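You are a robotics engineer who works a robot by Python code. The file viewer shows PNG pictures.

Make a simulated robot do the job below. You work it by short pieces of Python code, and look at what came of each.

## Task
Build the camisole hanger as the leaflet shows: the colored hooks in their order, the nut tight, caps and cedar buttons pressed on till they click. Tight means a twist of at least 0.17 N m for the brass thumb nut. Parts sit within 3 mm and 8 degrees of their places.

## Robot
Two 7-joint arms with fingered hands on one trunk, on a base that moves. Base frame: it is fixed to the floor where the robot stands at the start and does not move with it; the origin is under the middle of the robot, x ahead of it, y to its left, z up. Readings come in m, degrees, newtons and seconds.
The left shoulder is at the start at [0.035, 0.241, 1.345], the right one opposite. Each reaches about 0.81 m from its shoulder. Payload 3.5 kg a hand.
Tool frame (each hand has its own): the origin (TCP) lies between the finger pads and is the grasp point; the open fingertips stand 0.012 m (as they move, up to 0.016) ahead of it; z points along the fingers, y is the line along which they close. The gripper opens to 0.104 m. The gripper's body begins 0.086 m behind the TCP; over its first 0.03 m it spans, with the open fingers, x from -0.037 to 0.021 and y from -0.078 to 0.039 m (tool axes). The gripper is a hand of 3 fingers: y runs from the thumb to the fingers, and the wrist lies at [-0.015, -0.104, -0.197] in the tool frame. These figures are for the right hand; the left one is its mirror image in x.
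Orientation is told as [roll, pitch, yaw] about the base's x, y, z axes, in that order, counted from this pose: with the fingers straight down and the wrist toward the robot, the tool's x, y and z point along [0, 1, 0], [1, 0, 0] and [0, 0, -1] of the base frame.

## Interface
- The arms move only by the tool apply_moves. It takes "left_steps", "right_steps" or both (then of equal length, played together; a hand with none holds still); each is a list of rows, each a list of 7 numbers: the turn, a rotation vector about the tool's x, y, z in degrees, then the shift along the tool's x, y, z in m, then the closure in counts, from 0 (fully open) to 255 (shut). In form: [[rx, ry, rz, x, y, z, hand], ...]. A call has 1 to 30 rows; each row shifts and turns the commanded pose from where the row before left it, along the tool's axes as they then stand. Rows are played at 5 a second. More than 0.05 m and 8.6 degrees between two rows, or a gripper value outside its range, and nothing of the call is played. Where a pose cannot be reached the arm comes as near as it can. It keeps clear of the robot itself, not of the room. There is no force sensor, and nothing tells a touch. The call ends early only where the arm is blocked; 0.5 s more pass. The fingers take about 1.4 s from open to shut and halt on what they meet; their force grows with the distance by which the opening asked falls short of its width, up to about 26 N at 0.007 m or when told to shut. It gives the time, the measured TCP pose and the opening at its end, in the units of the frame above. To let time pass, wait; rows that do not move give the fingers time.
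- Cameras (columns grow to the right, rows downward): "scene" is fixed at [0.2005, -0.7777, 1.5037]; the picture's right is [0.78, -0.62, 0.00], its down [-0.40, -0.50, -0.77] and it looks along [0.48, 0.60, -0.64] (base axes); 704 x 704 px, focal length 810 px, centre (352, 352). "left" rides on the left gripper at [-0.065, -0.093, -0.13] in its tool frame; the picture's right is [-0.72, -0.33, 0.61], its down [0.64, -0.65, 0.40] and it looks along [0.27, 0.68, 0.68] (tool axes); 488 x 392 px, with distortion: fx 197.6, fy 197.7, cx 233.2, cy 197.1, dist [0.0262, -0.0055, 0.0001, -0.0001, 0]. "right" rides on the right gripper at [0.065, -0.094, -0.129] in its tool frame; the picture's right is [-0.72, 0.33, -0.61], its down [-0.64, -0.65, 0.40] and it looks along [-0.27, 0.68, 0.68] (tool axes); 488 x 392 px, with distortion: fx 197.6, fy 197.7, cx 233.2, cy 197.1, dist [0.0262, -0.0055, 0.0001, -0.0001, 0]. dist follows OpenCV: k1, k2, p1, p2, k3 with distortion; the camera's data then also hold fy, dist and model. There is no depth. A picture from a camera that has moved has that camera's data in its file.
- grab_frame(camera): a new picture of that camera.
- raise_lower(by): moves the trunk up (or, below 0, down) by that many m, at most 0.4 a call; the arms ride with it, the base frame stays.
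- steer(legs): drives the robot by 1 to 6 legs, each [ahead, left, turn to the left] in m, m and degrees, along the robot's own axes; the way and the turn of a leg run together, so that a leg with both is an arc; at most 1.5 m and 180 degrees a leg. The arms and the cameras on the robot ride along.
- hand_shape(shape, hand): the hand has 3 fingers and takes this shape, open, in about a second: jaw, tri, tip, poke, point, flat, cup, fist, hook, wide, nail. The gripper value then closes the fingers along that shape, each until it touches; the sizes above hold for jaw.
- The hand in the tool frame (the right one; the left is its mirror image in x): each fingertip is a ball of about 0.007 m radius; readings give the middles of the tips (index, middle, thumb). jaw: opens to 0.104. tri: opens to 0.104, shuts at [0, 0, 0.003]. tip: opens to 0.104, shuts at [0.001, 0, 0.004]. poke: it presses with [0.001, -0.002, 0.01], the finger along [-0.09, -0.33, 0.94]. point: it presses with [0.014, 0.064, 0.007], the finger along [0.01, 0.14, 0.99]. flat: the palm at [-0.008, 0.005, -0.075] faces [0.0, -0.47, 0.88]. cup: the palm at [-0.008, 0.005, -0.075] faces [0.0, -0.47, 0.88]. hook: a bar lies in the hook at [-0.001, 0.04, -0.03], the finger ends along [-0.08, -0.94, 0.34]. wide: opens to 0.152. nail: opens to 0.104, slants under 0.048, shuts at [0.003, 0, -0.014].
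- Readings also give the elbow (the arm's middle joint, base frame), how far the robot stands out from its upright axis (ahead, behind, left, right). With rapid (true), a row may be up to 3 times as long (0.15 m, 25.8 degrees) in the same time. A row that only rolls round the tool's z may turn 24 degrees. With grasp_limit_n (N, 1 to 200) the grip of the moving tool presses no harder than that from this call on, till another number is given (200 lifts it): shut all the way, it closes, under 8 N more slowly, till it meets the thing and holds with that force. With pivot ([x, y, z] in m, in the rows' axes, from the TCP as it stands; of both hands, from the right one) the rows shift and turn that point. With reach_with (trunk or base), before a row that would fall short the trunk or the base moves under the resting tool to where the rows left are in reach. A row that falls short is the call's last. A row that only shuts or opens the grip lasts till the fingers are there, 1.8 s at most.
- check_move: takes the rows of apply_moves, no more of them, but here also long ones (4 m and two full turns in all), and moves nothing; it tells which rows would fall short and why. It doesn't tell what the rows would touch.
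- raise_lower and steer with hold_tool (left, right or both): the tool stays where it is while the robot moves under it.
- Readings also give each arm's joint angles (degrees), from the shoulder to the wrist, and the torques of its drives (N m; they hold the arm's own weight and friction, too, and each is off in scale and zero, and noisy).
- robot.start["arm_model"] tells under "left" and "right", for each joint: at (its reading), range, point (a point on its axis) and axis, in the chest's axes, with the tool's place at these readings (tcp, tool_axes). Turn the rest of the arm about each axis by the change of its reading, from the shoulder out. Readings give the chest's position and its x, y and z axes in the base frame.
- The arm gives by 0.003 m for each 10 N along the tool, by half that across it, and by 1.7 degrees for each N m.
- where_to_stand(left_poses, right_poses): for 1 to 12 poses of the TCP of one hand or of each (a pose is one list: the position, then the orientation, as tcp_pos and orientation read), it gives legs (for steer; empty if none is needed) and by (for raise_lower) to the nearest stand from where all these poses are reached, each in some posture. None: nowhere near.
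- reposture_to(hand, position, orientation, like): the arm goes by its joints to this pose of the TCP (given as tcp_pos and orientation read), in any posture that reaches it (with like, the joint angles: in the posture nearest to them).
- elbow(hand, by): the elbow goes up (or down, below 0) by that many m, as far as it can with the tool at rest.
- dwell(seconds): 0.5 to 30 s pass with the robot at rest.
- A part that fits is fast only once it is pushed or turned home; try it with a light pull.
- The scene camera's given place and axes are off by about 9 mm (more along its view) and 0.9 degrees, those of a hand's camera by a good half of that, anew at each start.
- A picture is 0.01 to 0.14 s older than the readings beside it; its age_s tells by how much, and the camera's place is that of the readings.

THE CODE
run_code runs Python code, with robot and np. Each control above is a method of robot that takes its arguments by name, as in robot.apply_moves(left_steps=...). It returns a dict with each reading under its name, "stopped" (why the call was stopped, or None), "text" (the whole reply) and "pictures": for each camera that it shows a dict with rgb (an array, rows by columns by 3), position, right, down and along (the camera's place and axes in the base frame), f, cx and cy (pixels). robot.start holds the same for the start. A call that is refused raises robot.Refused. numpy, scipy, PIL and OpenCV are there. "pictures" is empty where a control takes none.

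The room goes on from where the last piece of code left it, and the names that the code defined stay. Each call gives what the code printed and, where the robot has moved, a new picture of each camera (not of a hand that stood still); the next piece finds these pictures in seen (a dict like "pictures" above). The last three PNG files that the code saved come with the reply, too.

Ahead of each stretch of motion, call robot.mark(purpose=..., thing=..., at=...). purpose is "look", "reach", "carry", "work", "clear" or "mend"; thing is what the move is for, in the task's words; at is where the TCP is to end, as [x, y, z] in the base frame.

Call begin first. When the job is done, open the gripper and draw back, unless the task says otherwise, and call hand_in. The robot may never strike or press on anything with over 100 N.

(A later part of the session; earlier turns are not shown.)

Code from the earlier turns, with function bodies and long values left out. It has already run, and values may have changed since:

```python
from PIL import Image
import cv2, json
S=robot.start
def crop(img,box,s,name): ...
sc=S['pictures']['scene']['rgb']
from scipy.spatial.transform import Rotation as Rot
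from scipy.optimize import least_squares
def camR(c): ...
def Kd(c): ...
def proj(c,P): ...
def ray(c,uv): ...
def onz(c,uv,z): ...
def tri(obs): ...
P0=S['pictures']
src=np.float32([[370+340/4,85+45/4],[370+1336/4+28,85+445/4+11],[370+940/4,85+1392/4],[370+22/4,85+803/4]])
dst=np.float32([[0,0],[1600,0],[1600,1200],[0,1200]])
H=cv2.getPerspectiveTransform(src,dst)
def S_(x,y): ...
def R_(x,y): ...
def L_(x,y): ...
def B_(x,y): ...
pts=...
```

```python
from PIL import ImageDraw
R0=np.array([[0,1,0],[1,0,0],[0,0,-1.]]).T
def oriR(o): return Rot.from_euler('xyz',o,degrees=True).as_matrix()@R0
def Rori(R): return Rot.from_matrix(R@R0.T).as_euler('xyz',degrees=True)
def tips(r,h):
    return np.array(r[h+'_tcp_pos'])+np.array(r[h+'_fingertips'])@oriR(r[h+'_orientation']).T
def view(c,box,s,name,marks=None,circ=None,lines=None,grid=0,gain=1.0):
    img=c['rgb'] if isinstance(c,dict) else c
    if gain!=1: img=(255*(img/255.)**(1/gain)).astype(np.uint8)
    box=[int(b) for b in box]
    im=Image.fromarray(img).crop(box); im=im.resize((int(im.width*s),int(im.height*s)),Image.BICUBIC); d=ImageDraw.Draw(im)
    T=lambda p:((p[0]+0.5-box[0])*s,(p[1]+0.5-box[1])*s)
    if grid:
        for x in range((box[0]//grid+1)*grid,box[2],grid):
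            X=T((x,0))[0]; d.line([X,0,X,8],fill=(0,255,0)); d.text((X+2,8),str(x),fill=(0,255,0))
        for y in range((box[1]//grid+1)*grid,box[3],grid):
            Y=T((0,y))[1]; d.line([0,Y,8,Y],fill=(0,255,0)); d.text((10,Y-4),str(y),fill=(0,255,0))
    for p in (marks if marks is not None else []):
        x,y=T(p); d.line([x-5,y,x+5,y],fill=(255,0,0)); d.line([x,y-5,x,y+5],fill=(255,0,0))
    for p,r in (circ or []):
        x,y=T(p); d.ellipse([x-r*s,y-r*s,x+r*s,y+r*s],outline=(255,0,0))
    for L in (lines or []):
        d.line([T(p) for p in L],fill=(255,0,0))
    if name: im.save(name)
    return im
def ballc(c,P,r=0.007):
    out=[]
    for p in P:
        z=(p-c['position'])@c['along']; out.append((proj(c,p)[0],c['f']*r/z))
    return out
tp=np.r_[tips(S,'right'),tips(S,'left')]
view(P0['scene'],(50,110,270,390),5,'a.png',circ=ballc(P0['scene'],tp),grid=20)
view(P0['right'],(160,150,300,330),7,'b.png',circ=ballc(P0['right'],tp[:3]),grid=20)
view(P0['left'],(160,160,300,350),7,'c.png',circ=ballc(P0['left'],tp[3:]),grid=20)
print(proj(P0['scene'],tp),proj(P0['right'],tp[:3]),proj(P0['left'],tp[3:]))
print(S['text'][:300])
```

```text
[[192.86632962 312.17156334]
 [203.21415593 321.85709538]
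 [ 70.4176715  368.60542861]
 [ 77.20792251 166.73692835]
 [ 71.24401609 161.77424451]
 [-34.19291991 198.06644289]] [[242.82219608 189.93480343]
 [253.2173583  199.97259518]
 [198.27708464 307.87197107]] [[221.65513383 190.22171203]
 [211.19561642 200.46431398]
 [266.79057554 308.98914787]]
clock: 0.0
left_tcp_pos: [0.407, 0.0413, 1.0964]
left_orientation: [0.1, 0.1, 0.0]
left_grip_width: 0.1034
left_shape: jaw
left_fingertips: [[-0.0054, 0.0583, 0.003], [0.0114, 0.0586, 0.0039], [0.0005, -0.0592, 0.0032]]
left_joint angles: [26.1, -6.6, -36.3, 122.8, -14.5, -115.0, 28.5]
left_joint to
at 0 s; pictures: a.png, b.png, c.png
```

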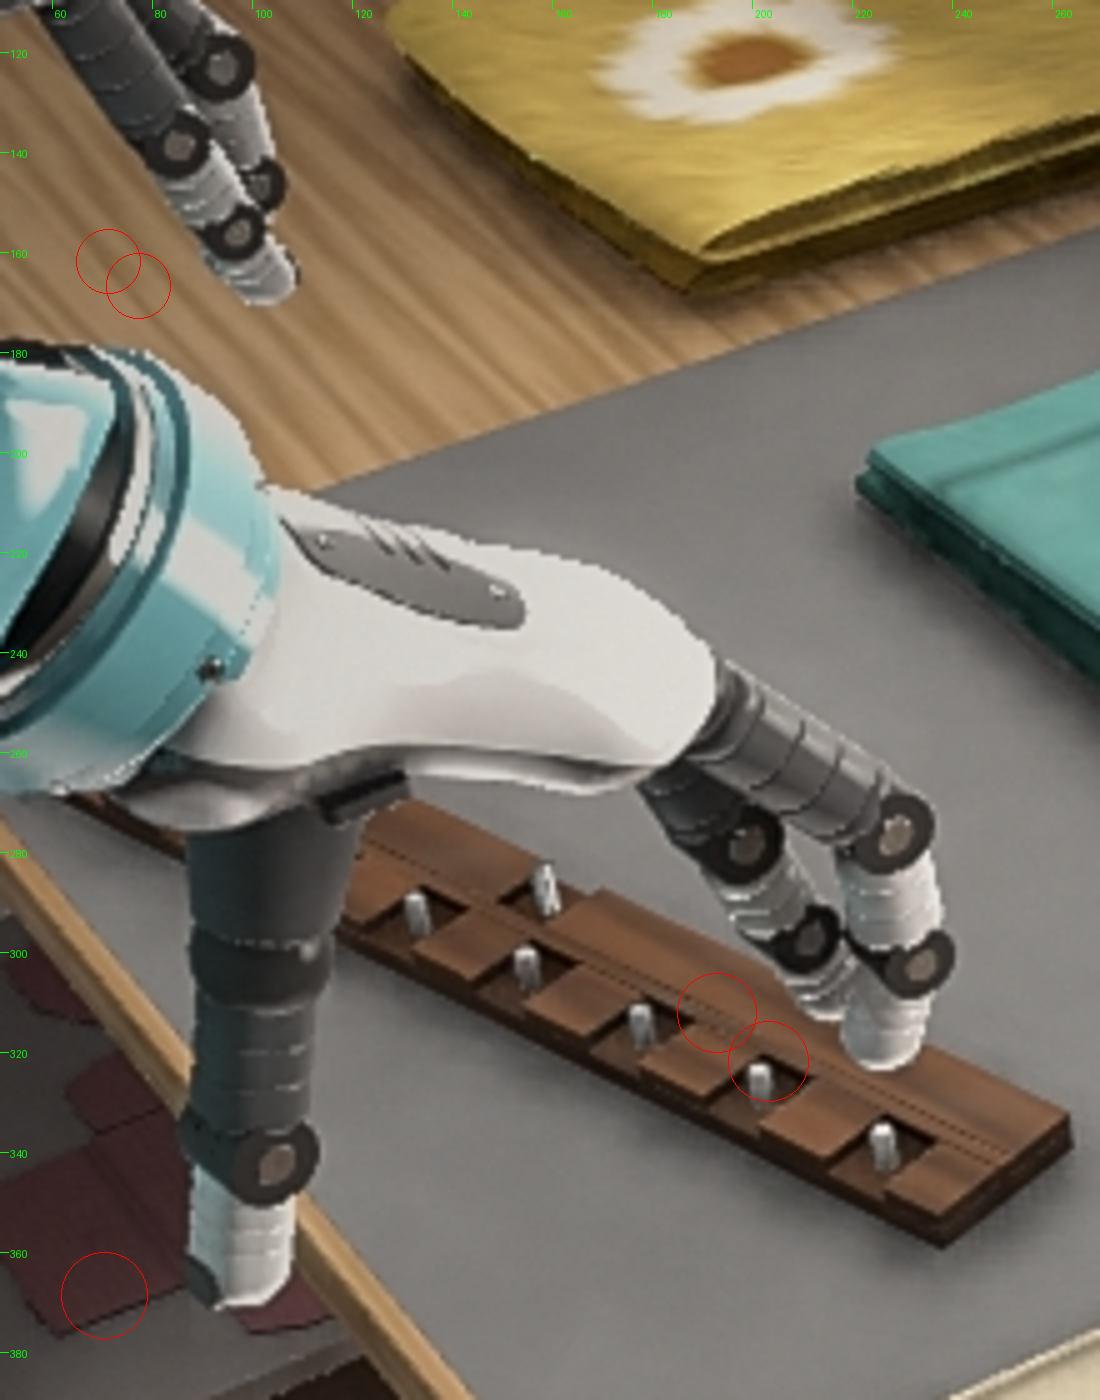

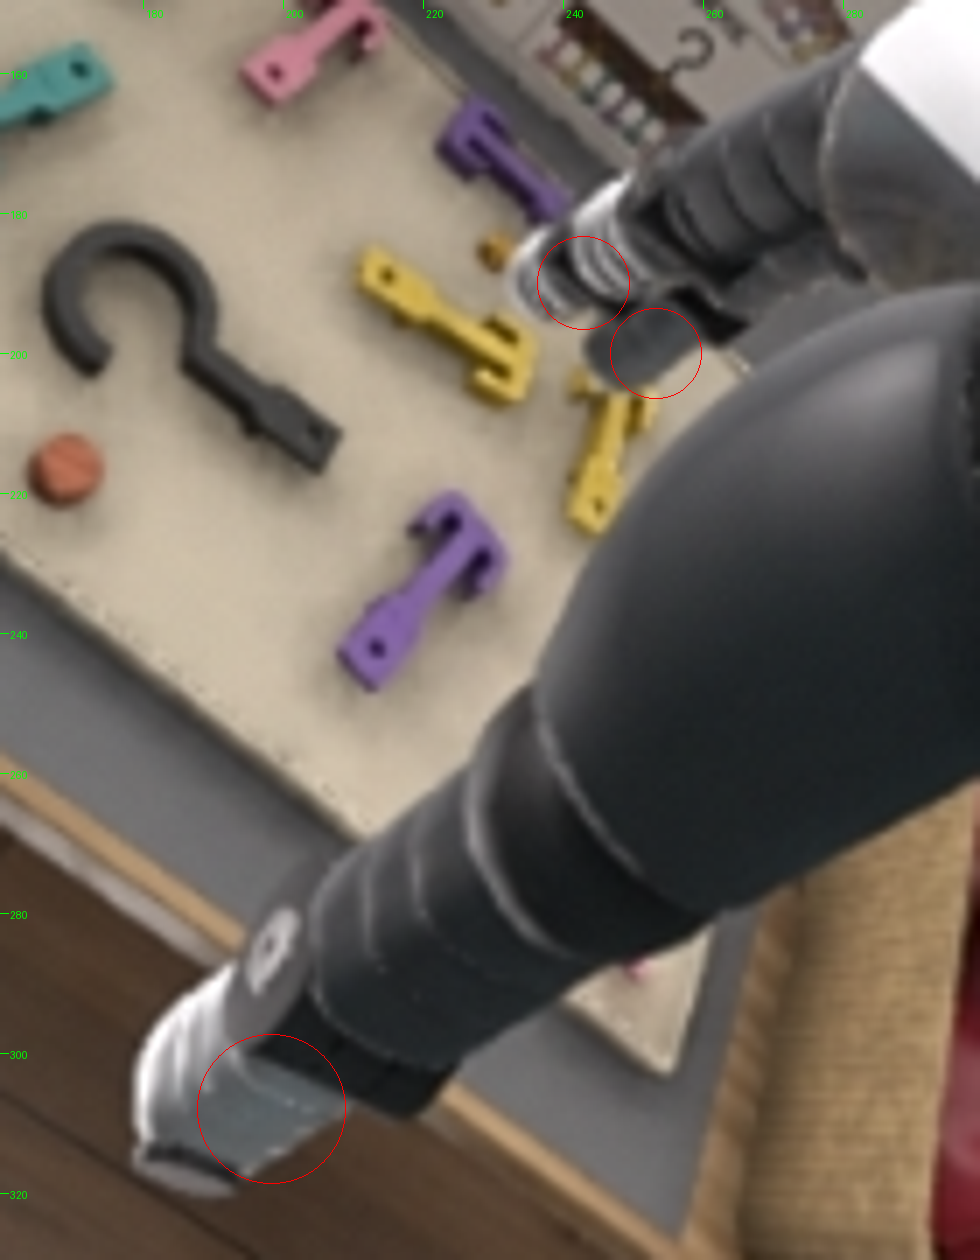

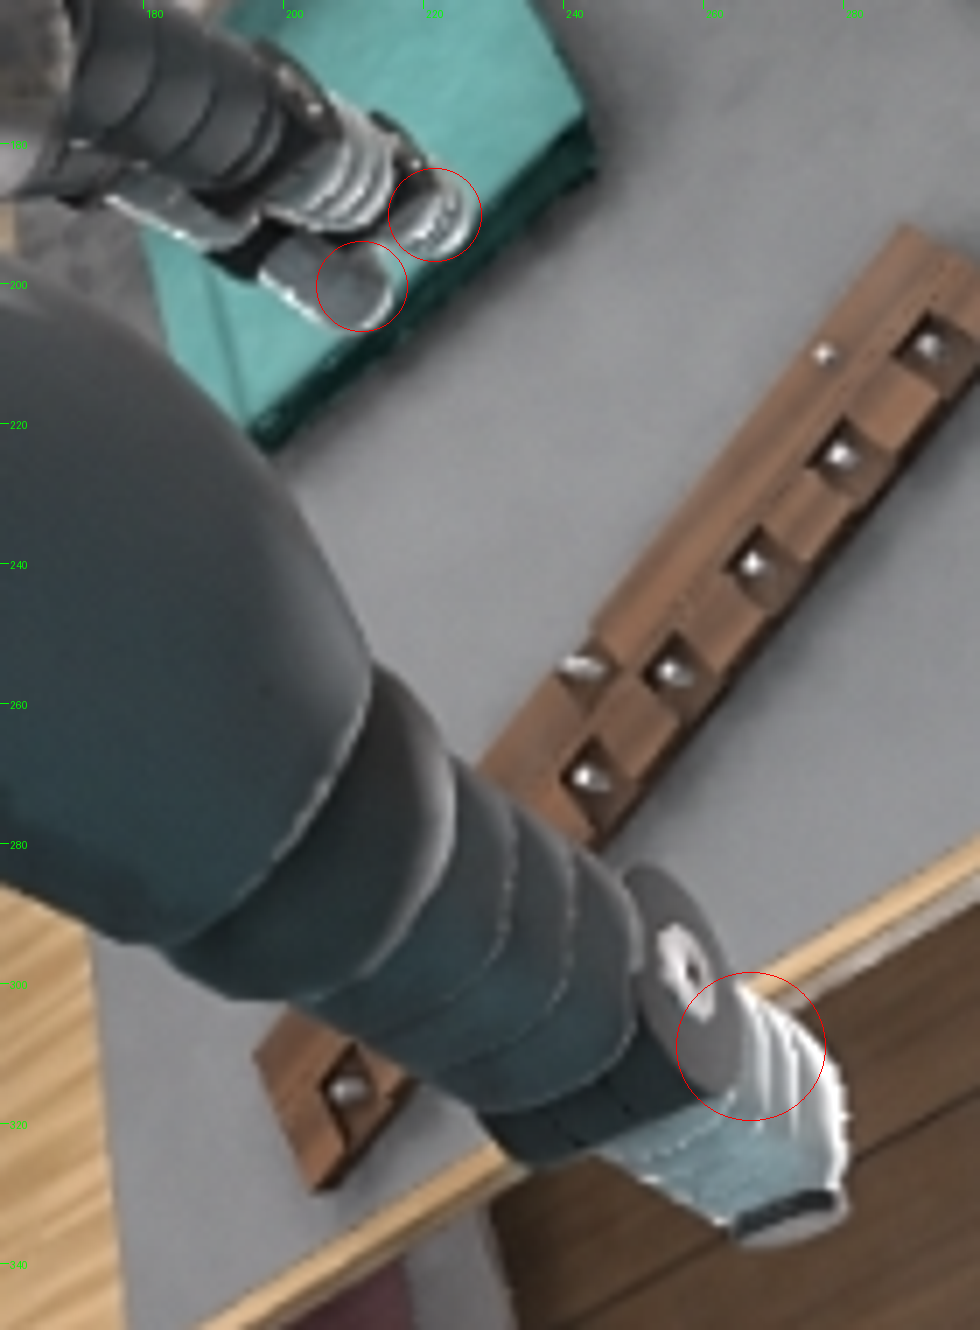

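```python
FR={}   # frames: id -> dict(cam name, pic)
def addframe(fid,name,pic): 
    d=dict(pic); d['name']=name
    Rm=camR(d); U,_,Vt=np.linalg.svd(Rm); Rm=U@Vt; d['right'],d['down'],d['along']=Rm; d['position']=np.array(d['position'],float); FR[fid]=d; return d
for k in P0: addframe(k[0]+'0',k,P0[k])
CAL={'scene':np.zeros(6),'right':np.zeros(6),'left':np.zeros(6)}
def applycal(c,x):
    Rm=camR(c); d=dict(c); d['position']=c['position']+x[:3]@Rm
    R2=Rot.from_rotvec(x[3:]).as_matrix().T@Rm; d['right'],d['down'],d['along']=R2; return d
def C(fid): return applycal(FR[fid],CAL[FR[fid]['name']])
def blob(img,uv,r,sign=-1,ch=None,it=3):
    g=img.astype(float).mean(2) if ch is None else img[:,:,ch].astype(float)
    u,v=uv
    for _ in range(it):
        x0,y0=int(round(u)),int(round(v)); n=int(np.ceil(r))+1
        ys,xs=np.mgrid[y0-n:y0+n+1,x0-n:x0+n+1]; p=g[ys,xs]*sign; d=np.hypot(xs-u,ys-v)
        bg=np.median(p[(d>r-1)&(d<r+0.7)]); pk=p[d<r-0.5].max(); w=np.clip(p-bg-0.3*(pk-bg),0,None)*(d<r)
        u,v=(w*xs).sum()/w.sum(),(w*ys).sum()/w.sum()
    return np.array([u,v])
OBS=[] # (frame, pointname, uv, sigma)
for k in ['nut','tealA','pinkA','black','yelA','purB','yelB']:
    for f,uv,r in zip(['s0','r0','l0'],pts[k],[4.5,2.7,3.2]):
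        q=blob(FR[f]['rgb'],uv,r,sign=(1 if k=='black' else -1)) if k!='black' else uv
        print(k,f,uv.round(1),q.round(2)); OBS.append((f,k,q,0.3 if k!='black' else 0.7))
for k in ['ced1','ced2','cap1','pin8','pin7','pin6','barc2']:
    for f,uv in zip(['s0','r0','l0'],pts[k]): OBS.append((f,k,uv,0.8))
for k,uv in {'purA':S_(968,356),'tealB':S_(1108,785),'pinkB':S_(721,971)}.items():
    OBS.append(('s0',k,blob(sc,uv,5),0.3))
OBS.append(('l0','purA',blob(P0['left']['rgb'],L_(798,256),2.7),0.5))
# leaflet corners
OBS+= [('s0','lf_tl',np.array([370+340/4-.5,85+45/4-.5]),0.7),('r0','lf_tl',R_(925,10),0.7),('l0','lf_tl',L_(76,310),0.7),
('s0','lf_bl',np.array([370+22/4-.5,85+803/4-.5]),0.8),('r0','lf_bl',R_(659,395),0.8),('l0','lf_bl',L_(355,612),0.8),
('s0','lf_br',np.array([370+940/4-.5,85+1392/4-.5]),0.8),('l0','lf_br',L_(807,170),0.8),
('s0','pin5',B_(332,303),0.8),('l0','pin5',L_(345,1023),0.6),('s0','pin4',B_(200,236),0.8),('l0','pin4',L_(297,1083),0.6)]
KNOWN=[] # (frame, P, uv, sigma)
tr=tips(S,'right'); tl=tips(S,'left')
KNOWN+=[('s0',tr[1],np.array([225.5,315]),2.0),('s0',tr[2],np.array([97.5,361]),3.0),('s0',tl[0],np.array([102,163.5]),2.5)]
KNOWN+=[('r0',tr[0],np.array([238.5,189.5]),1.5),('r0',tr[1],np.array([249.5,199.5]),1.5),('l0',tl[0],np.array([221,190.5]),1.5),('l0',tl[1],np.array([209.5,199.5]),1.5)]
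GROUPS={'hooktop':['tealA','pinkA','black','yelA','purB','yelB','purA','tealB','pinkB'],'pintop':['pin4','pin5','pin6','pin7','pin8'],'ced':['ced1','ced2']}
PT={}
def bundle(verbose=True,fs=(0.0003,0.05),extra=None):
    names=sorted({o[1] for o in OBS}); cams=['scene','right','left']
    hf=sorted({o[0] for o in OBS if FR[o[0]]['name']!='scene'})
    for n in names:
        if n not in PT:
            ob=[(C(o[0]),o[2]) for o in OBS if o[1]==n]
            PT[n]=tri(ob)[0] if len(ob)>1 else onz(ob[0][0],ob[0][1],0.8)[0]
    x0=np.r_[np.concatenate([CAL[c] for c in cams]),np.zeros(6*len(hf)),np.concatenate([PT[n] for n in names])]
    byf={}
    for o in OBS: byf.setdefault(o[0],[]).append(o)
    def unpack(x):
        cal={c:x[6*i:6*i+6] for i,c in enumerate(cams)}; fo={f:x[18+6*i:24+6*i] for i,f in enumerate(hf)}
        P={n:x[18+6*len(hf)+3*i:21+6*len(hf)+3*i] for i,n in enumerate(names)}; return cal,fo,P
    def res(x):
        cal,fo,P=unpack(x); r=[]
        for f,os in byf.items():
            c=applycal(FR[f],cal[FR[f]['name']]+fo.get(f,0))
            r.append(((proj(c,[P[o[1]] for o in os])-np.array([o[2] for o in os]))/np.array([o[3] for o in os])[:,None]).ravel())
        for f,Q,uv,s in KNOWN: r.append((proj(applycal(FR[f],cal[FR[f]['name']]),Q)[0]-uv)/s)
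        r.append(cal['scene']/np.r_[.007,.007,.012,np.radians([.9]*3)])
        for c in cams[1:]: r.append(cal[c]/np.r_[.004,.004,.006,np.radians([.55]*3)])
        for f in hf: r.append(fo[f]/np.r_[[fs[0]]*3,np.radians([fs[1]]*3)])
        for g,ns in GROUPS.items():
            z=np.array([P[n][2] for n in ns if n in P]); r.append((z-z.mean())/0.0002)
        if extra: r.append(extra(P))
        return np.concatenate(r)
    s=least_squares(res,x0,loss='soft_l1',f_scale=2,x_scale=0.01)
    cal,fo,P=unpack(s.x); CAL.update({k:v.copy() for k,v in cal.items()}); PT.update({k:v.copy() for k,v in P.items()})
    sd=np.sqrt(np.diag(np.linalg.pinv(s.jac.T@s.jac))); sc_,_,sP=unpack(sd)
    global FO; FO=fo
    print('cost',round(s.cost,1),'n',len(s.fun)-len(x0))
    for c in cams: print(c,(CAL[c][:3]*1e3).round(1),np.degrees(CAL[c][3:]).round(2),'sd',(sc_[c][:3]*1e3).round(1),np.degrees(sc_[c][3:]).round(2))
    if verbose:
        for n in names: print(n,PT[n].round(4),(sP[n]*1e3).round(1),[(o[0],*(proj(applycal(FR[o[0]],CAL[FR[o[0]]['name']]+fo.get(o[0],0)),PT[n])[0]-o[2]).round(1).tolist()) for o in OBS if o[1]==n])
        for f,Q,uv,s in KNOWN: print('known',f,(proj(C(f),Q)[0]-uv).round(1))
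bundle()
```

```text
nut s0 [365.8 347.5] [365.8 347.2]
nut r0 [178.  140.8] [178.3  140.71]
nut l0 [308.2 139. ] [308.05 138.96]
tealA s0 [334.5 376.8] [334.54 376.66]
tealA r0 [170.8 159. ] [170.9  159.45]
tealA l0 [332.8 145. ] [332.85 145.34]
pinkA s0 [400.2 376.2] [400.34 375.94]
pinkA r0 [198.8 159.5] [198.76 159.92]
pinkA l0 [333.2 117.8] [332.87 117.68]
black s0 [369.2 462.5] [369.17 462.5 ]
black r0 [204.5 211.8] [204.5  211.75]
black l0 [418.5 106.8] [418.5  106.75]
yelA s0 [418.5 427.5] [418.78 427.4 ]
yelA r0 [214.5 189. ] [214.75 189.07]
yelA l0 [378.8  96.2] [378.92  96.26]
purB s0 [365.8 518.2] [365.81 517.85]
purB r0 [213.2 242. ] [213.41 242.18]
Traceback (most recent call last):
  File "code5", line 24, in <module>
    q=blob(FR[f]['rgb'],uv,r,sign=(1 if k=='black' else -1)) if k!='black' else uv
      ~~~~^^^^^^^^^^^^^^^^^^^^^^^^^^^^^^^^^^^^^^^^^^^^^^^^^^
  File "code5", line 17, in blob
    ys,xs=np.mgrid[y0-n:y0+n+1,x0-n:x0+n+1]; p=g[ys,xs]*sign; d=np.hypot(xs-u,ys-v)
                                               ~^^^^^^^
IndexError: index 488 is out of bounds for axis 1 with size 488
at 0 s; pictures: none, as the robot has not moved
```

```python
def blob(img,uv,r,sign=-1,ch=None,it=3):
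    g=img.astype(float).mean(2) if ch is None else img[:,:,ch].astype(float)
    g=np.pad(g,20,mode='edge')
    u,v=np.array(uv)+20
    for _ in range(it):
        x0,y0=int(round(u)),int(round(v)); n=int(np.ceil(r))+1
        ys,xs=np.mgrid[y0-n:y0+n+1,x0-n:x0+n+1]; p=g[ys,xs]*sign; d=np.hypot(xs-u,ys-v)
        bg=np.median(p[(d>r-1)&(d<r+0.7)]); pk=p[d<r-0.5].max(); w=np.clip(p-bg-0.3*(pk-bg),0,None)*(d<r)
        u,v=(w*xs).sum()/w.sum(),(w*ys).sum()/w.sum()
    return np.array([u,v])-20
OBS=[] # (frame, pointname, uv, sigma)
for k in ['nut','tealA','pinkA','black','yelA','purB','yelB']:
    for f,uv,r in zip(['s0','r0','l0'],pts[k],[4.5,2.7,3.2]):
        q=blob(FR[f]['rgb'],uv,r) if k!='black' else uv
        OBS.append((f,k,q,0.3 if k!='black' and q[0]<484 else 0.7))
for k in ['ced1','ced2','cap1','pin8','pin7','pin6','barc2']:
    for f,uv in zip(['s0','r0','l0'],pts[k]): OBS.append((f,k,uv,0.8))
for k,uv in {'purA':S_(968,356),'tealB':S_(1108,785),'pinkB':S_(721,971)}.items():
    OBS.append(('s0',k,blob(sc,uv,5),0.3))
OBS.append(('l0','purA',blob(P0['left']['rgb'],L_(798,256),2.7),0.5))
OBS+= [('s0','lf_tl',np.array([370+340/4-.5,85+45/4-.5]),0.7),('r0','lf_tl',R_(925,10),0.7),('l0','lf_tl',L_(76,310),0.7),
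('s0','lf_bl',np.array([370+22/4-.5,85+803/4-.5]),0.8),('r0','lf_bl',R_(659,395),0.8),('l0','lf_bl',L_(355,612),0.8),
('s0','lf_br',np.array([370+940/4-.5,85+1392/4-.5]),0.8),('l0','lf_br',L_(807,170),0.8),
('s0','pin5',B_(332,303),0.8),('l0','pin5',L_(345,1023),0.6),('s0','pin4',B_(200,236),0.8),('l0','pin4',L_(297,1083),0.6)]
KNOWN=[] # (frame, P, uv, sigma)
tr=tips(S,'right'); tl=tips(S,'left')
KNOWN+=[('s0',tr[1],np.array([225.5,315]),2.0),('s0',tr[2],np.array([97.5,361]),3.0),('s0',tl[0],np.array([102,163.5]),2.5)]
KNOWN+=[('r0',tr[0],np.array([238.5,189.5]),1.5),('r0',tr[1],np.array([249.5,199.5]),1.5),('l0',tl[0],np.array([221,190.5]),1.5),('l0',tl[1],np.array([209.5,199.5]),1.5)]
GROUPS={'hooktop':['tealA','pinkA','black','yelA','purB','yelB','purA','tealB','pinkB'],'pintop':['pin4','pin5','pin6','pin7','pin8'],'ced':['ced1','ced2']}
PT={}
def bundle(verbose=True,fs=(0.0003,0.05),extra=None):
    names=sorted({o[1] for o in OBS}); cams=['scene','right','left']
    hf=sorted({o[0] for o in OBS if FR[o[0]]['name']!='scene'})
    for n in names:
        if n not in PT:
            ob=[(C(o[0]),o[2]) for o in OBS if o[1]==n]
            PT[n]=tri(ob)[0] if len(ob)>1 else onz(ob[0][0],ob[0][1],0.8)[0]
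    x0=np.r_[np.concatenate([CAL[c] for c in cams]),np.zeros(6*len(hf)),np.concatenate([PT[n] for n in names])]
    byf={}
    for o in OBS: byf.setdefault(o[0],[]).append(o)
    def unpack(x):
        cal={c:x[6*i:6*i+6] for i,c in enumerate(cams)}; fo={f:x[18+6*i:24+6*i] for i,f in enumerate(hf)}
        P={n:x[18+6*len(hf)+3*i:21+6*len(hf)+3*i] for i,n in enumerate(names)}; return cal,fo,P
    def res(x):
        cal,fo,P=unpack(x); r=[]
        for f,os in byf.items():
            c=applycal(FR[f],cal[FR[f]['name']]+fo.get(f,0))
            r.append(((proj(c,[P[o[1]] for o in os])-np.array([o[2] for o in os]))/np.array([o[3] for o in os])[:,None]).ravel())
        for f,Q,uv,s in KNOWN: r.append((proj(applycal(FR[f],cal[FR[f]['name']]),Q)[0]-uv)/s)
        r.append(cal['scene']/np.r_[.007,.007,.012,np.radians([.9]*3)])
        for c in cams[1:]: r.append(cal[c]/np.r_[.004,.004,.006,np.radians([.55]*3)])
        for f in hf: r.append(fo[f]/np.r_[[fs[0]]*3,np.radians([fs[1]]*3)])
        for g,ns in GROUPS.items():
            z=np.array([P[n][2] for n in ns if n in P]); r.append((z-z.mean())/0.0002)
        if extra: r.append(extra(P))
        return np.concatenate(r)
    s=least_squares(res,x0,loss='soft_l1',f_scale=2,x_scale=0.01)
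    cal,fo,P=unpack(s.x); CAL.update({k:v.copy() for k,v in cal.items()}); PT.update({k:v.copy() for k,v in P.items()})
    sd=np.sqrt(np.diag(np.linalg.pinv(s.jac.T@s.jac))); sc_,_,sP=unpack(sd)
    global FO; FO=fo
    print('cost',round(s.cost,1),'n',len(s.fun)-len(x0))
    for c in cams: print(c,(CAL[c][:3]*1e3).round(1),np.degrees(CAL[c][3:]).round(2),'sd',(sc_[c][:3]*1e3).round(1),np.degrees(sc_[c][3:]).round(2))
    if verbose:
        for n in names: print(n,PT[n].round(4),(sP[n]*1e3).round(1),[(o[0],*(proj(applycal(FR[o[0]],CAL[FR[o[0]]['name']]+fo.get(o[0],0)),PT[n])[0]-o[2]).round(1).tolist()) for o in OBS if o[1]==n])
        for f,Q,uv,s in KNOWN: print('known',f,(proj(C(f),Q)[0]-uv).round(1))
bundle()
```

```text
cost 12.8 n 80
scene [ -5.3   1.7 -16.5] [-0.32 -0.91 -0.14] sd [4.  3.2 7.4] [0.21 0.3  0.25]
right [ 4.7  0.4 -2.3] [-0.14 -0.28 -0.36] sd [1.7 1.5 2.4] [0.29 0.3  0.22]
left [ 0.4 -0.4 12.2] [-0.1  -0.04 -0.33] sd [1.4 1.4 2.6] [0.28 0.26 0.22]
barc2 [0.6279 0.0017 0.7957] [3.8 2.5 4.3] [('s0', -0.1, -0.0), ('r0', -0.1, 0.4), ('l0', -0.4, -0.3)]
black [ 0.5885 -0.2881  0.8024] [3.  2.1 3.4] [('s0', -0.1, 0.1), ('r0', -0.4, -0.3), ('l0', 0.0, -0.4)]
cap1 [ 0.5411 -0.1131  0.7978] [2.7 1.7 3.7] [('s0', 0.0, -0.0), ('r0', 0.1, -0.0), ('l0', 0.0, 0.1)]
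ced1 [ 0.5093 -0.0902  0.7988] [2.5 1.6 3.4] [('s0', -0.2, 0.3), ('r0', 0.3, -0.3), ('l0', -0.2, 0.0)]
ced2 [ 0.5209 -0.2267  0.7988] [2.5 1.8 3.4] [('s0', -0.5, 0.3), ('r0', 0.6, 0.1), ('l0', -0.5, -0.3)]
lf_bl [ 0.8289 -0.0011  0.7881] [6.1 3.3 4.9] [('s0', 0.1, 0.2), ('r0', -0.2, -0.9), ('l0', 0.6, -0.2)]
lf_br [ 0.859  -0.4165  0.7841] [6.2 3.8 4.4] [('s0', -0.2, 0.5), ('l0', -1.0, -0.8)]
lf_tl [0.9758 0.0067 1.0471] [6.5 3.2 2.6] [('s0', -0.0, 0.1), ('r0', 0.2, 0.0), ('l0', -0.2, 0.1)]
nut [ 0.7161 -0.1208  0.8022] [4.1 1.8 3.6] [('s0', 0.1, -0.1), ('r0', -0.2, 0.1), ('l0', 0.1, -0.0)]
pin4 [0.5263 0.203  0.8012] [3.4 3.6 4.2] [('s0', -0.0, 0.1), ('l0', -0.1, -0.0)]
pin5 [0.5392 0.1572 0.8012] [3.4 3.3 4.2] [('s0', -0.1, 0.1), ('l0', -0.1, -0.1)]
pin6 [0.5521 0.1114 0.8012] [3.4 3.  4.2] [('s0', -0.1, 0.2), ('r0', -0.0, 0.1), ('l0', -0.3, -0.2)]
pin7 [0.5653 0.0661 0.8012] [3.4 2.7 4.2] [('s0', -0.3, 0.1), ('r0', 0.2, -0.3), ('l0', 0.1, -0.4)]
pin8 [0.5789 0.0206 0.8012] [3.5 2.4 4.2] [('s0', -0.2, 0.2), ('r0', 0.3, 0.1), ('l0', -0.5, 0.1)]
pinkA [ 0.715  -0.1951  0.8025] [4.  2.  3.4] [('s0', 0.1, -0.0), ('r0', -0.1, -0.1), ('l0', 0.1, 0.1)]
pinkB [ 0.5097 -0.4901  0.8024] [2.6 3.4 3.4] [('s0', -0.0, -0.0)]
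purA [ 0.7784 -0.3438  0.8024] [4.8 2.9 3.5] [('s0', 0.0, 0.0), ('l0', -0.0, 0.1)]
purB [ 0.5356 -0.3486  0.8024] [2.5 2.3 3.4] [('s0', -0.0, -0.0), ('r0', 0.1, 0.0), ('l0', -0.1, -0.2)]
tealA [ 0.6466 -0.1428  0.8024] [3.3 1.7 3.4] [('s0', 0.2, -0.2), ('r0', -0.2, 0.1), ('l0', 0.2, 0.2)]
tealB [ 0.6637 -0.5188  0.8024] [4.  3.9 3.4] [('s0', -0.0, -0.0)]
yelA [ 0.672  -0.2805  0.8024] [3.6 2.2 3.4] [('s0', -0.0, -0.1), ('r0', 0.2, -0.1), ('l0', 0.1, 0.0)]
yelB [ 0.653  -0.4095  0.8025] [3.6 3.  3.5] [('s0', 0.0, 0.0), ('r0', -0.0, 0.2), ('l0', -0.1, -0.0)]
known s0 [0.2 0.9]
known s0 [ 0.3 -0.1]
known s0 [-0.7  0.7]
known r0 [ 0.8 -0.3]
known r0 [ 0.2 -0.3]
known l0 [-0.2 -0.7]
known l0 [0.1 1.1]
at 0 s; pictures: none, as the robot has not moved
```

```python
def ortho(c,center,size,z,res=0.0002,ang=0,name=None,grid=0.01,gain=1.0,polys=None,marks=None):
    # image up = direction ang (deg from +x), image right = ang-90
    a=np.radians(ang); up=np.array([np.cos(a),np.sin(a)]); rt=np.array([np.sin(a),-np.cos(a)])
    W,Hh=int(size[0]/res),int(size[1]/res)
    u,v=np.meshgrid((np.arange(W)+.5-W/2)*res,(Hh/2-np.arange(Hh)-.5)*res)
    XY=np.array(center[:2])+u[...,None]*rt+v[...,None]*up
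    P=np.c_[XY.reshape(-1,2),np.full(W*Hh,z)]; uv=proj(c,P).astype(np.float32).reshape(Hh,W,2)
    img=cv2.remap(c['rgb'],uv[...,0],uv[...,1],cv2.INTER_CUBIC)
    if gain!=1: img=(255*(img/255.)**(1/gain)).astype(np.uint8)
    im=Image.fromarray(img); d=ImageDraw.Draw(im)
    if grid:
        n=int(max(size)/grid)+1
        for i in range(-n,n+1):
            X=W/2+i*grid/res; Y=Hh/2-i*grid/res
            d.line([X,0,X,8],fill=(0,200,0)); d.text((X+2,8),str(int(round(i*grid*1e3))),fill=(0,160,0))
            d.line([0,Y,8,Y],fill=(0,200,0)); d.text((10,Y-4),str(int(round(i*grid*1e3))),fill=(0,160,0))
    T=lambda p:(W/2+(np.array(p[:2])-center[:2])@rt/res,Hh/2-(np.array(p[:2])-center[:2])@up/res)
    for L in (polys or []): d.line([T(p) for p in L],fill=(255,0,0))
    for p in (marks if marks is not None else []):
        x,y=T(p); d.line([x-6,y,x+6,y],fill=(255,0,0)); d.line([x,y-6,x,y+6],fill=(255,0,0))
    if name: im.save(name)
    return im
ortho(C('s0'),np.array([0.645,-0.31]),(0.54,0.36),0.8024,res=0.00035,name='a.png',grid=0.02)
ortho(C('s0'),PT['pinkB']+[0.01,0.03,0],(0.13,0.13),0.8024,res=0.00012,name='b.png',ang=0)
ortho(C('s0'),np.array([0.55,0.17]),(0.48,0.2),0.796,res=0.00033,name='c.png',grid=0.02)
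```

```text
at 0 s; pictures: a.png, b.png, c.png
```

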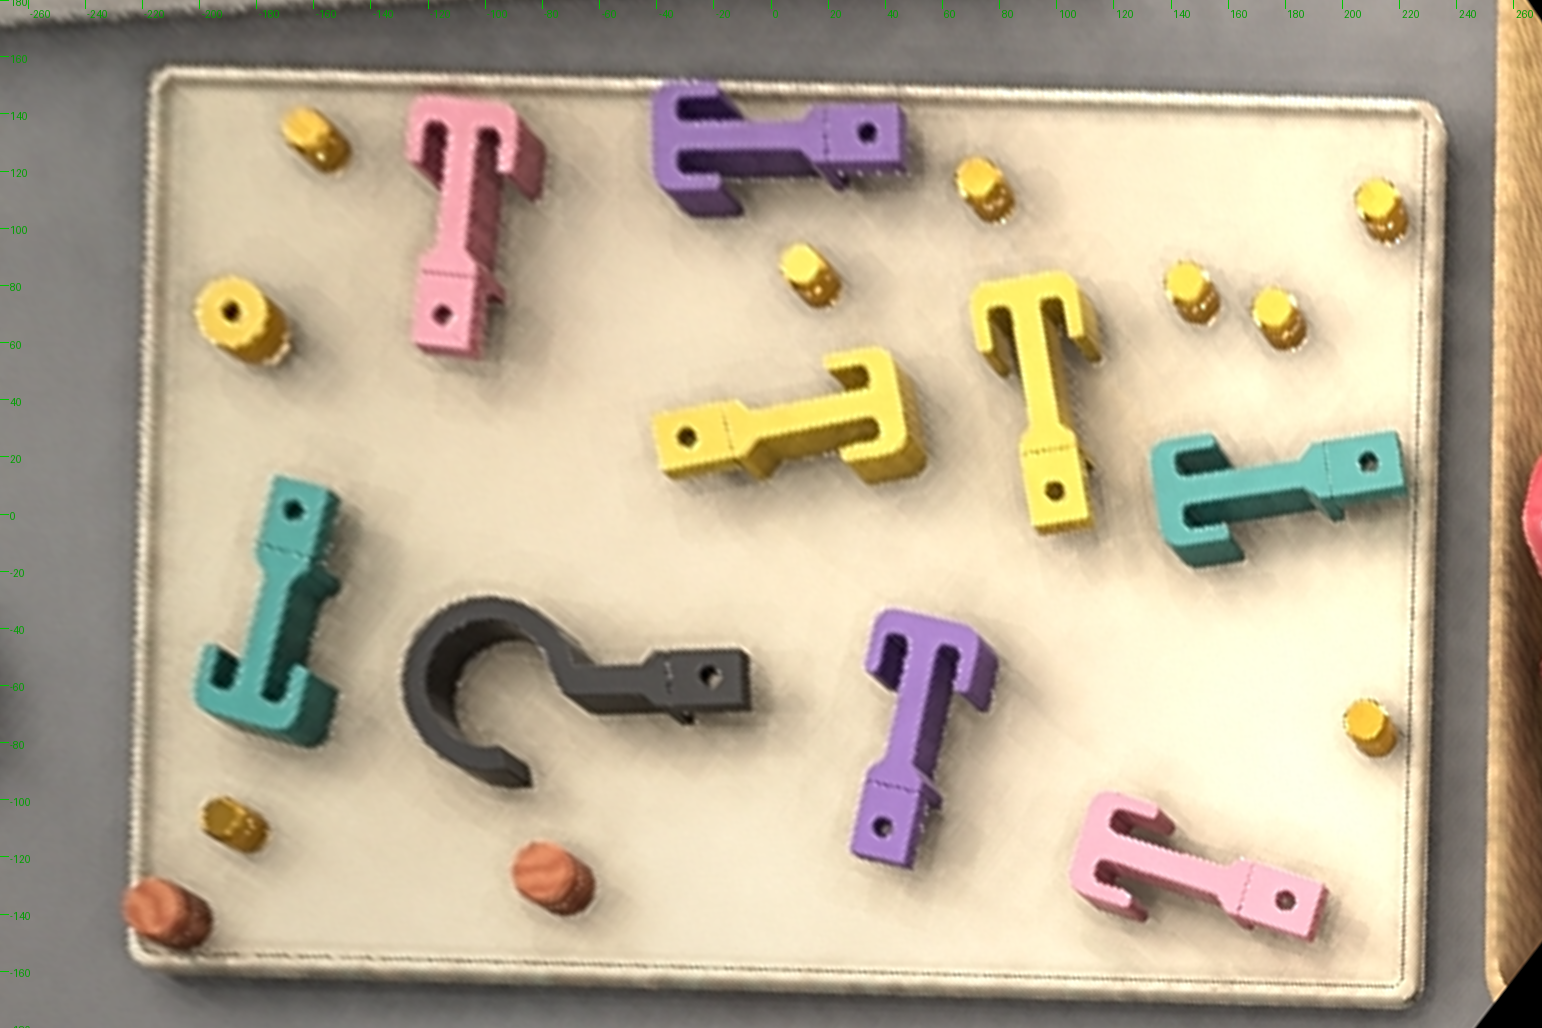

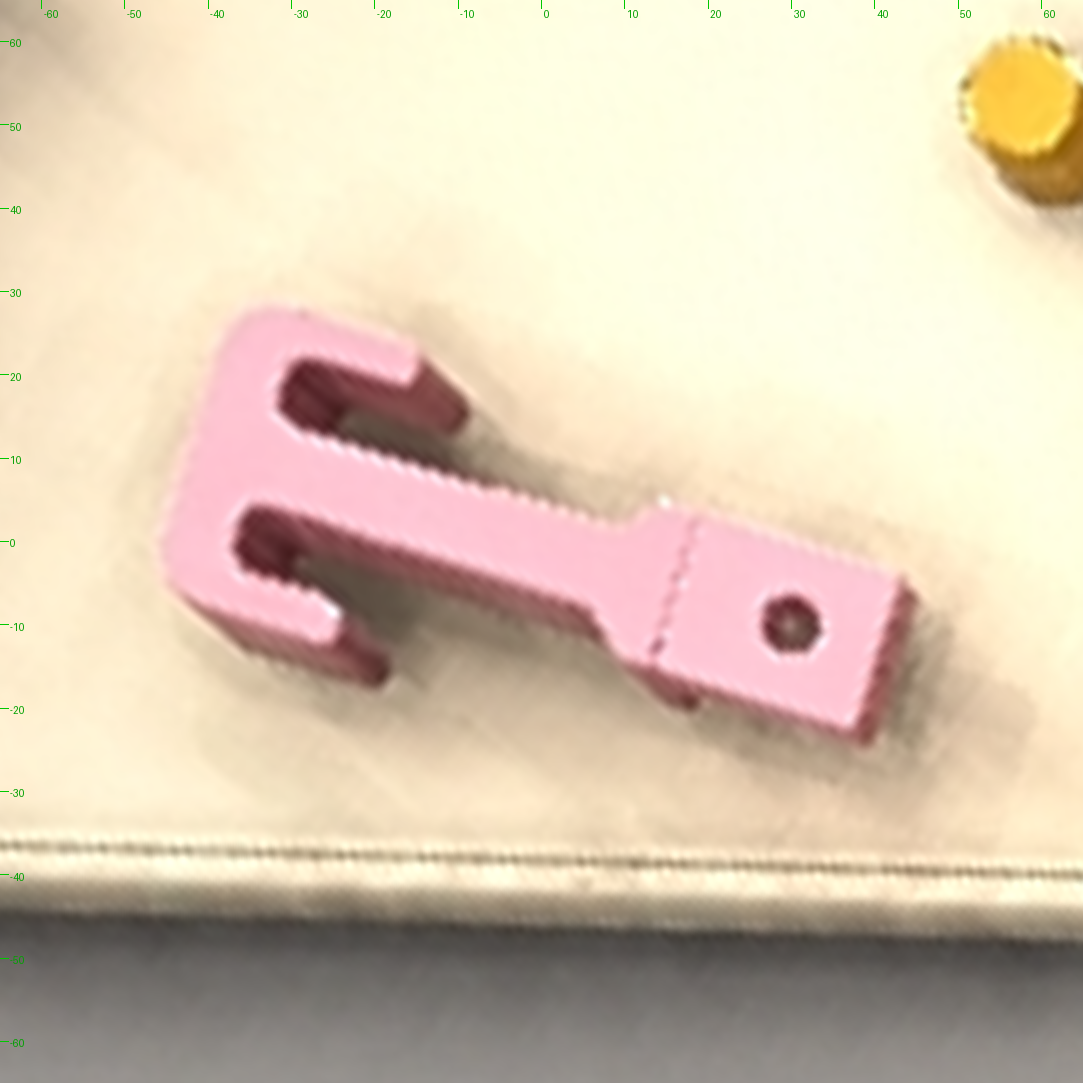

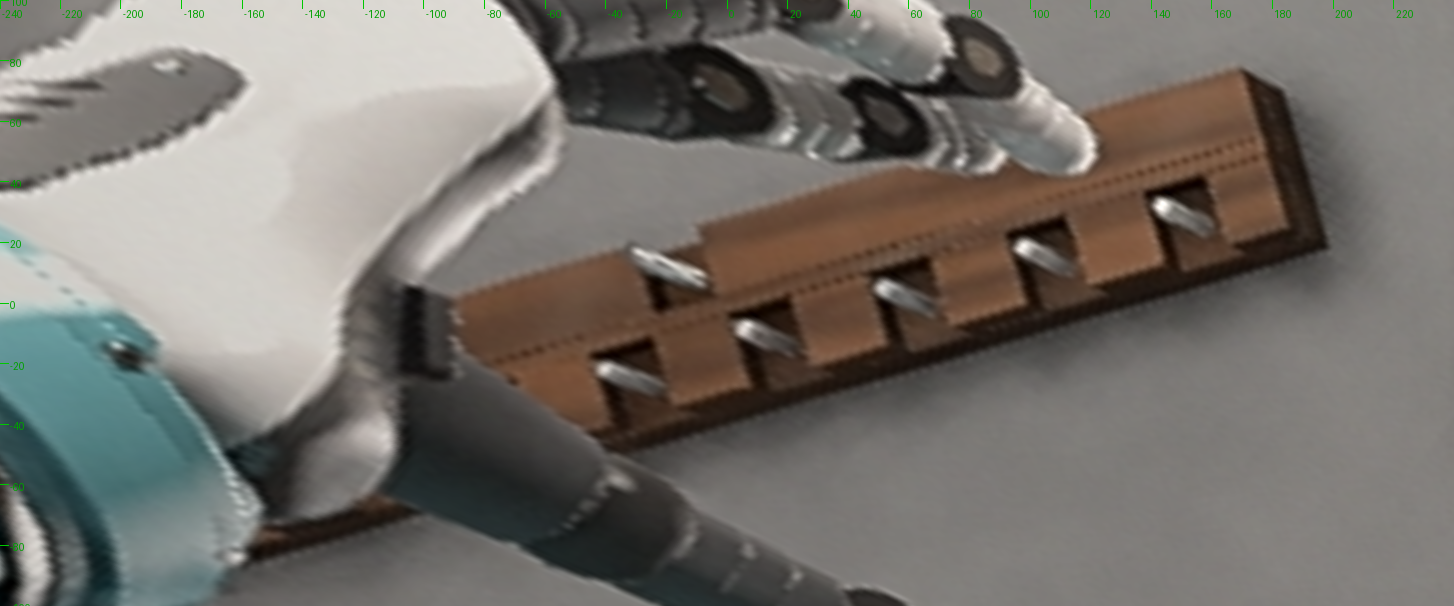

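```python
AM=S['arm_model']
def rodr(a,t):
    K=np.array([[0,-a[2],a[1]],[a[2],0,-a[0]],[-a[1],a[0],0]]); return np.eye(3)+np.sin(t)*K+(1-np.cos(t))*K@K
AMn={h:dict(at=np.array(AM[h]['at']),pt=np.array(AM[h]['point']),ax=np.array(AM[h]['axis'])/np.linalg.norm(AM[h]['axis'],axis=1)[:,None],tcp=np.array(AM[h]['tcp']),R=np.array(AM[h]['tool_axes']).T,rg=np.array(AM[h]['range'])) for h in AM}
def fk(h,q,full=False):
    m=AMn[h]; R=np.eye(3); t=np.zeros(3); ps=[];axs=[]
    for i in range(7):
        ps.append(R@m['pt'][i]+t); axs.append(R@m['ax'][i])
        Ri=rodr(m['ax'][i],np.radians(q[i]-m['at'][i])); t=t+R@(m['pt'][i]-Ri@m['pt'][i]); R=R@Ri
    p=R@m['tcp']+t; Rt=R@m['R']
    return (p,Rt,np.array(ps),np.array(axs)) if full else (p,Rt)
def ik(h,p,R,q0,it=60,center=0.0):
    q=np.array(q0,float); rg=AMn[h]['rg']; lo,hi=rg[:,0]+2,rg[:,1]-2
    for k in range(it):
        pp,RR,ps,axs=fk(h,q,True)
        e=np.r_[p-pp,0.25*Rot.from_matrix(R@RR.T).as_rotvec()]
        if np.linalg.norm(e)<2e-4 and (center==0 or k>8): return q,True
        J=np.r_[np.cross(axs,pp-ps).T,0.25*axs.T]
        w=np.ones(7)
        for _ in range(3):
            Jw=J*w; Ji=Jw.T@np.linalg.inv(Jw@Jw.T+2e-4*np.eye(6)); dq=np.degrees(Ji@e)*w
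            bad=((q+dq<lo)&(q<=lo+1e-6))|((q+dq>hi)&(q>=hi-1e-6))
            if not (bad&(w>0)).any(): break
            w[bad]=0
        if center and k<=8:
            u=(q-(lo+hi)/2)/((hi-lo)/2); g=-u**5*center; N=np.eye(7)-np.linalg.pinv(J)@J; dq+=N@g
        dq*=min(1,15/max(np.abs(dq).max(),1e-9)); q=np.clip(q+dq,lo,hi)
    return q,False
CA=np.array(S['chest axes']).T; CP=np.array(S['chest position'])
p,R=fk('right',S['right_joint angles']); print(CP+CA@p,Rori(CA@R))
def yawrange(h,rel,q0,y0,tilt=0):
    p=CA.T@rel; q,ok=ik(h,p,CA.T@oriR([0,0,y0]),q0,it=150,center=10)
    if not ok: return None
    out=[]
    for sgn in(-1,1):
        qq=q.copy(); y=y0
        while abs(y-y0)<300:
            q2,ok=ik(h,p,CA.T@oriR([0,0,y+sgn*10]),qq,it=30,center=10)
            if not ok or np.abs(q2-qq).max()>50: break
            qq=q2; y+=sgn*10
        out.append(y)
    return out
import time; t=time.time()
for dz in(-0.55,-0.42,-0.3):
    print('dz',dz)
    for dx in (0.3,0.4,0.5,0.58):
        print(dx,[(dy,yawrange('right',np.array([dx,dy,dz]),S['right_joint angles'],40 if dy>-0.2 else 0)) for dy in(-0.55,-0.4,-0.25,-0.1,0.05,0.2)])
print(time.time()-t)
print(robot.where_to_stand(right_poses=[[0.55,0.18,0.8,0,0,106],[0.59,-0.25,0.8,0,0,180]]))
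```

```text
[ 0.38636724 -0.2455906   1.07008648] [ 0.03625962 -0.01871373 -0.03072084]
dz -0.55
0.3 [(-0.55, [-160, 50]), (-0.4, [-230, 180]), (-0.25, [-200, 260]), (-0.1, [-150, 250]), (0.05, [-60, 150]), (0.2, [30, 90])]
0.4 [(-0.55, [-110, 20]), (-0.4, [-140, 80]), (-0.25, [-140, 120]), (-0.1, [-100, 130]), (0.05, [-30, 100]), (0.2, None)]
0.5 [(-0.55, None), (-0.4, [-80, 30]), (-0.25, [-80, 60]), (-0.1, [-50, 70]), (0.05, [10, 40]), (0.2, None)]
0.58 [(-0.55, None), (-0.4, None), (-0.25, [-30, 10]), (-0.1, None), (0.05, None), (0.2, None)]
dz -0.42
0.3 [(-0.55, [-230, 150]), (-0.4, [-260, 210]), (-0.25, [-110, 270]), (-0.1, [-80, 270]), (0.05, [-50, 250]), (0.2, [10, 130])]
0.4 [(-0.55, [-150, 60]), (-0.4, [-210, 180]), (-0.25, [-110, 210]), (-0.1, [-80, 220]), (0.05, [-70, 140]), (0.2, [20, 90])]
0.5 [(-0.55, [-100, 20]), (-0.4, [-120, 70]), (-0.25, [-120, 100]), (-0.1, [-90, 110]), (0.05, [-40, 90]), (0.2, None)]
0.58 [(-0.55, None), (-0.4, [-80, 30]), (-0.25, [-80, 60]), (-0.1, [-50, 60]), (0.05, [0, 40]), (0.2, None)]
dz -0.3
0.3 [(-0.55, [-150, 160]), (-0.4, [-20, 210]), (-0.25, None), (-0.1, None), (0.05, [-10, 260]), (0.2, [20, 140])]
0.4 [(-0.55, [-180, 90]), (-0.4, [-130, 190]), (-0.25, [-80, 220]), (-0.1, [-80, 240]), (0.05, [-80, 170]), (0.2, [10, 110])]
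0.5 [(-0.55, [-120, 40]), (-0.4, [-150, 90]), (-0.25, [-100, 140]), (-0.1, [-120, 130]), (0.05, [-50, 110]), (0.2, [30, 60])]
0.58 [(-0.55, [-80, 10]), (-0.4, [-100, 50]), (-0.25, [-100, 80]), (-0.1, [-70, 80]), (0.05, [-20, 70]), (0.2, None)]
18.953948974609375
{'stopped': None, 'text': 'legs: [[0.075, 0.075, 0.0]]\nby: -0.4', 'legs': [[0.075, 0.075, 0.0]], 'by': -0.4, 'pictures': {}}
at 0 s; pictures: scene
```

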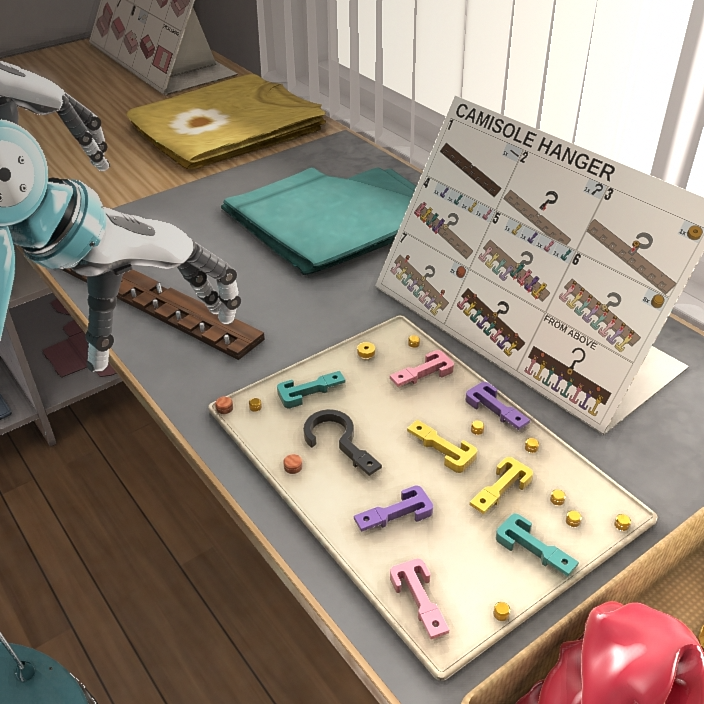

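```python
im1=ortho(C('l0'),np.array([0.55,0.1]),(1.0,0.5),0.785,res=0.0007,name='a.png',grid=0.05)
im2=ortho(C('s0'),np.array([0.7,-0.05]),(1.5,0.8),0.785,res=0.001,name='b.png',grid=0.05)
im3=ortho(C('r0'),np.array([0.4,-0.2]),(2.4,1.6),0.0,res=0.003,grid=0.2,gain=1.5)
im4=ortho(C('l0'),np.array([0.4,0.2]),(2.4,1.6),0.0,res=0.003,grid=0.2,gain=1.5)
im5=ortho(C('s0'),np.array([0.4,0.2]),(2.4,1.6),0.0,res=0.003,grid=0.2,gain=1.5)
def tile(ims,name,cols=None):
    cols=cols or len(ims); w=max(i.width for i in ims); h=max(i.height for i in ims); rows=(len(ims)+cols-1)//cols
    o=Image.new('RGB',(w*cols,h*rows))
    for k,i in enumerate(ims): o.paste(i,(w*(k%cols),h*(k//cols)))
    o.save(name)
tile([im3,im4,im5],'c.png',2)
```

```text
at 0 s; pictures: a.png, b.png, c.png
```

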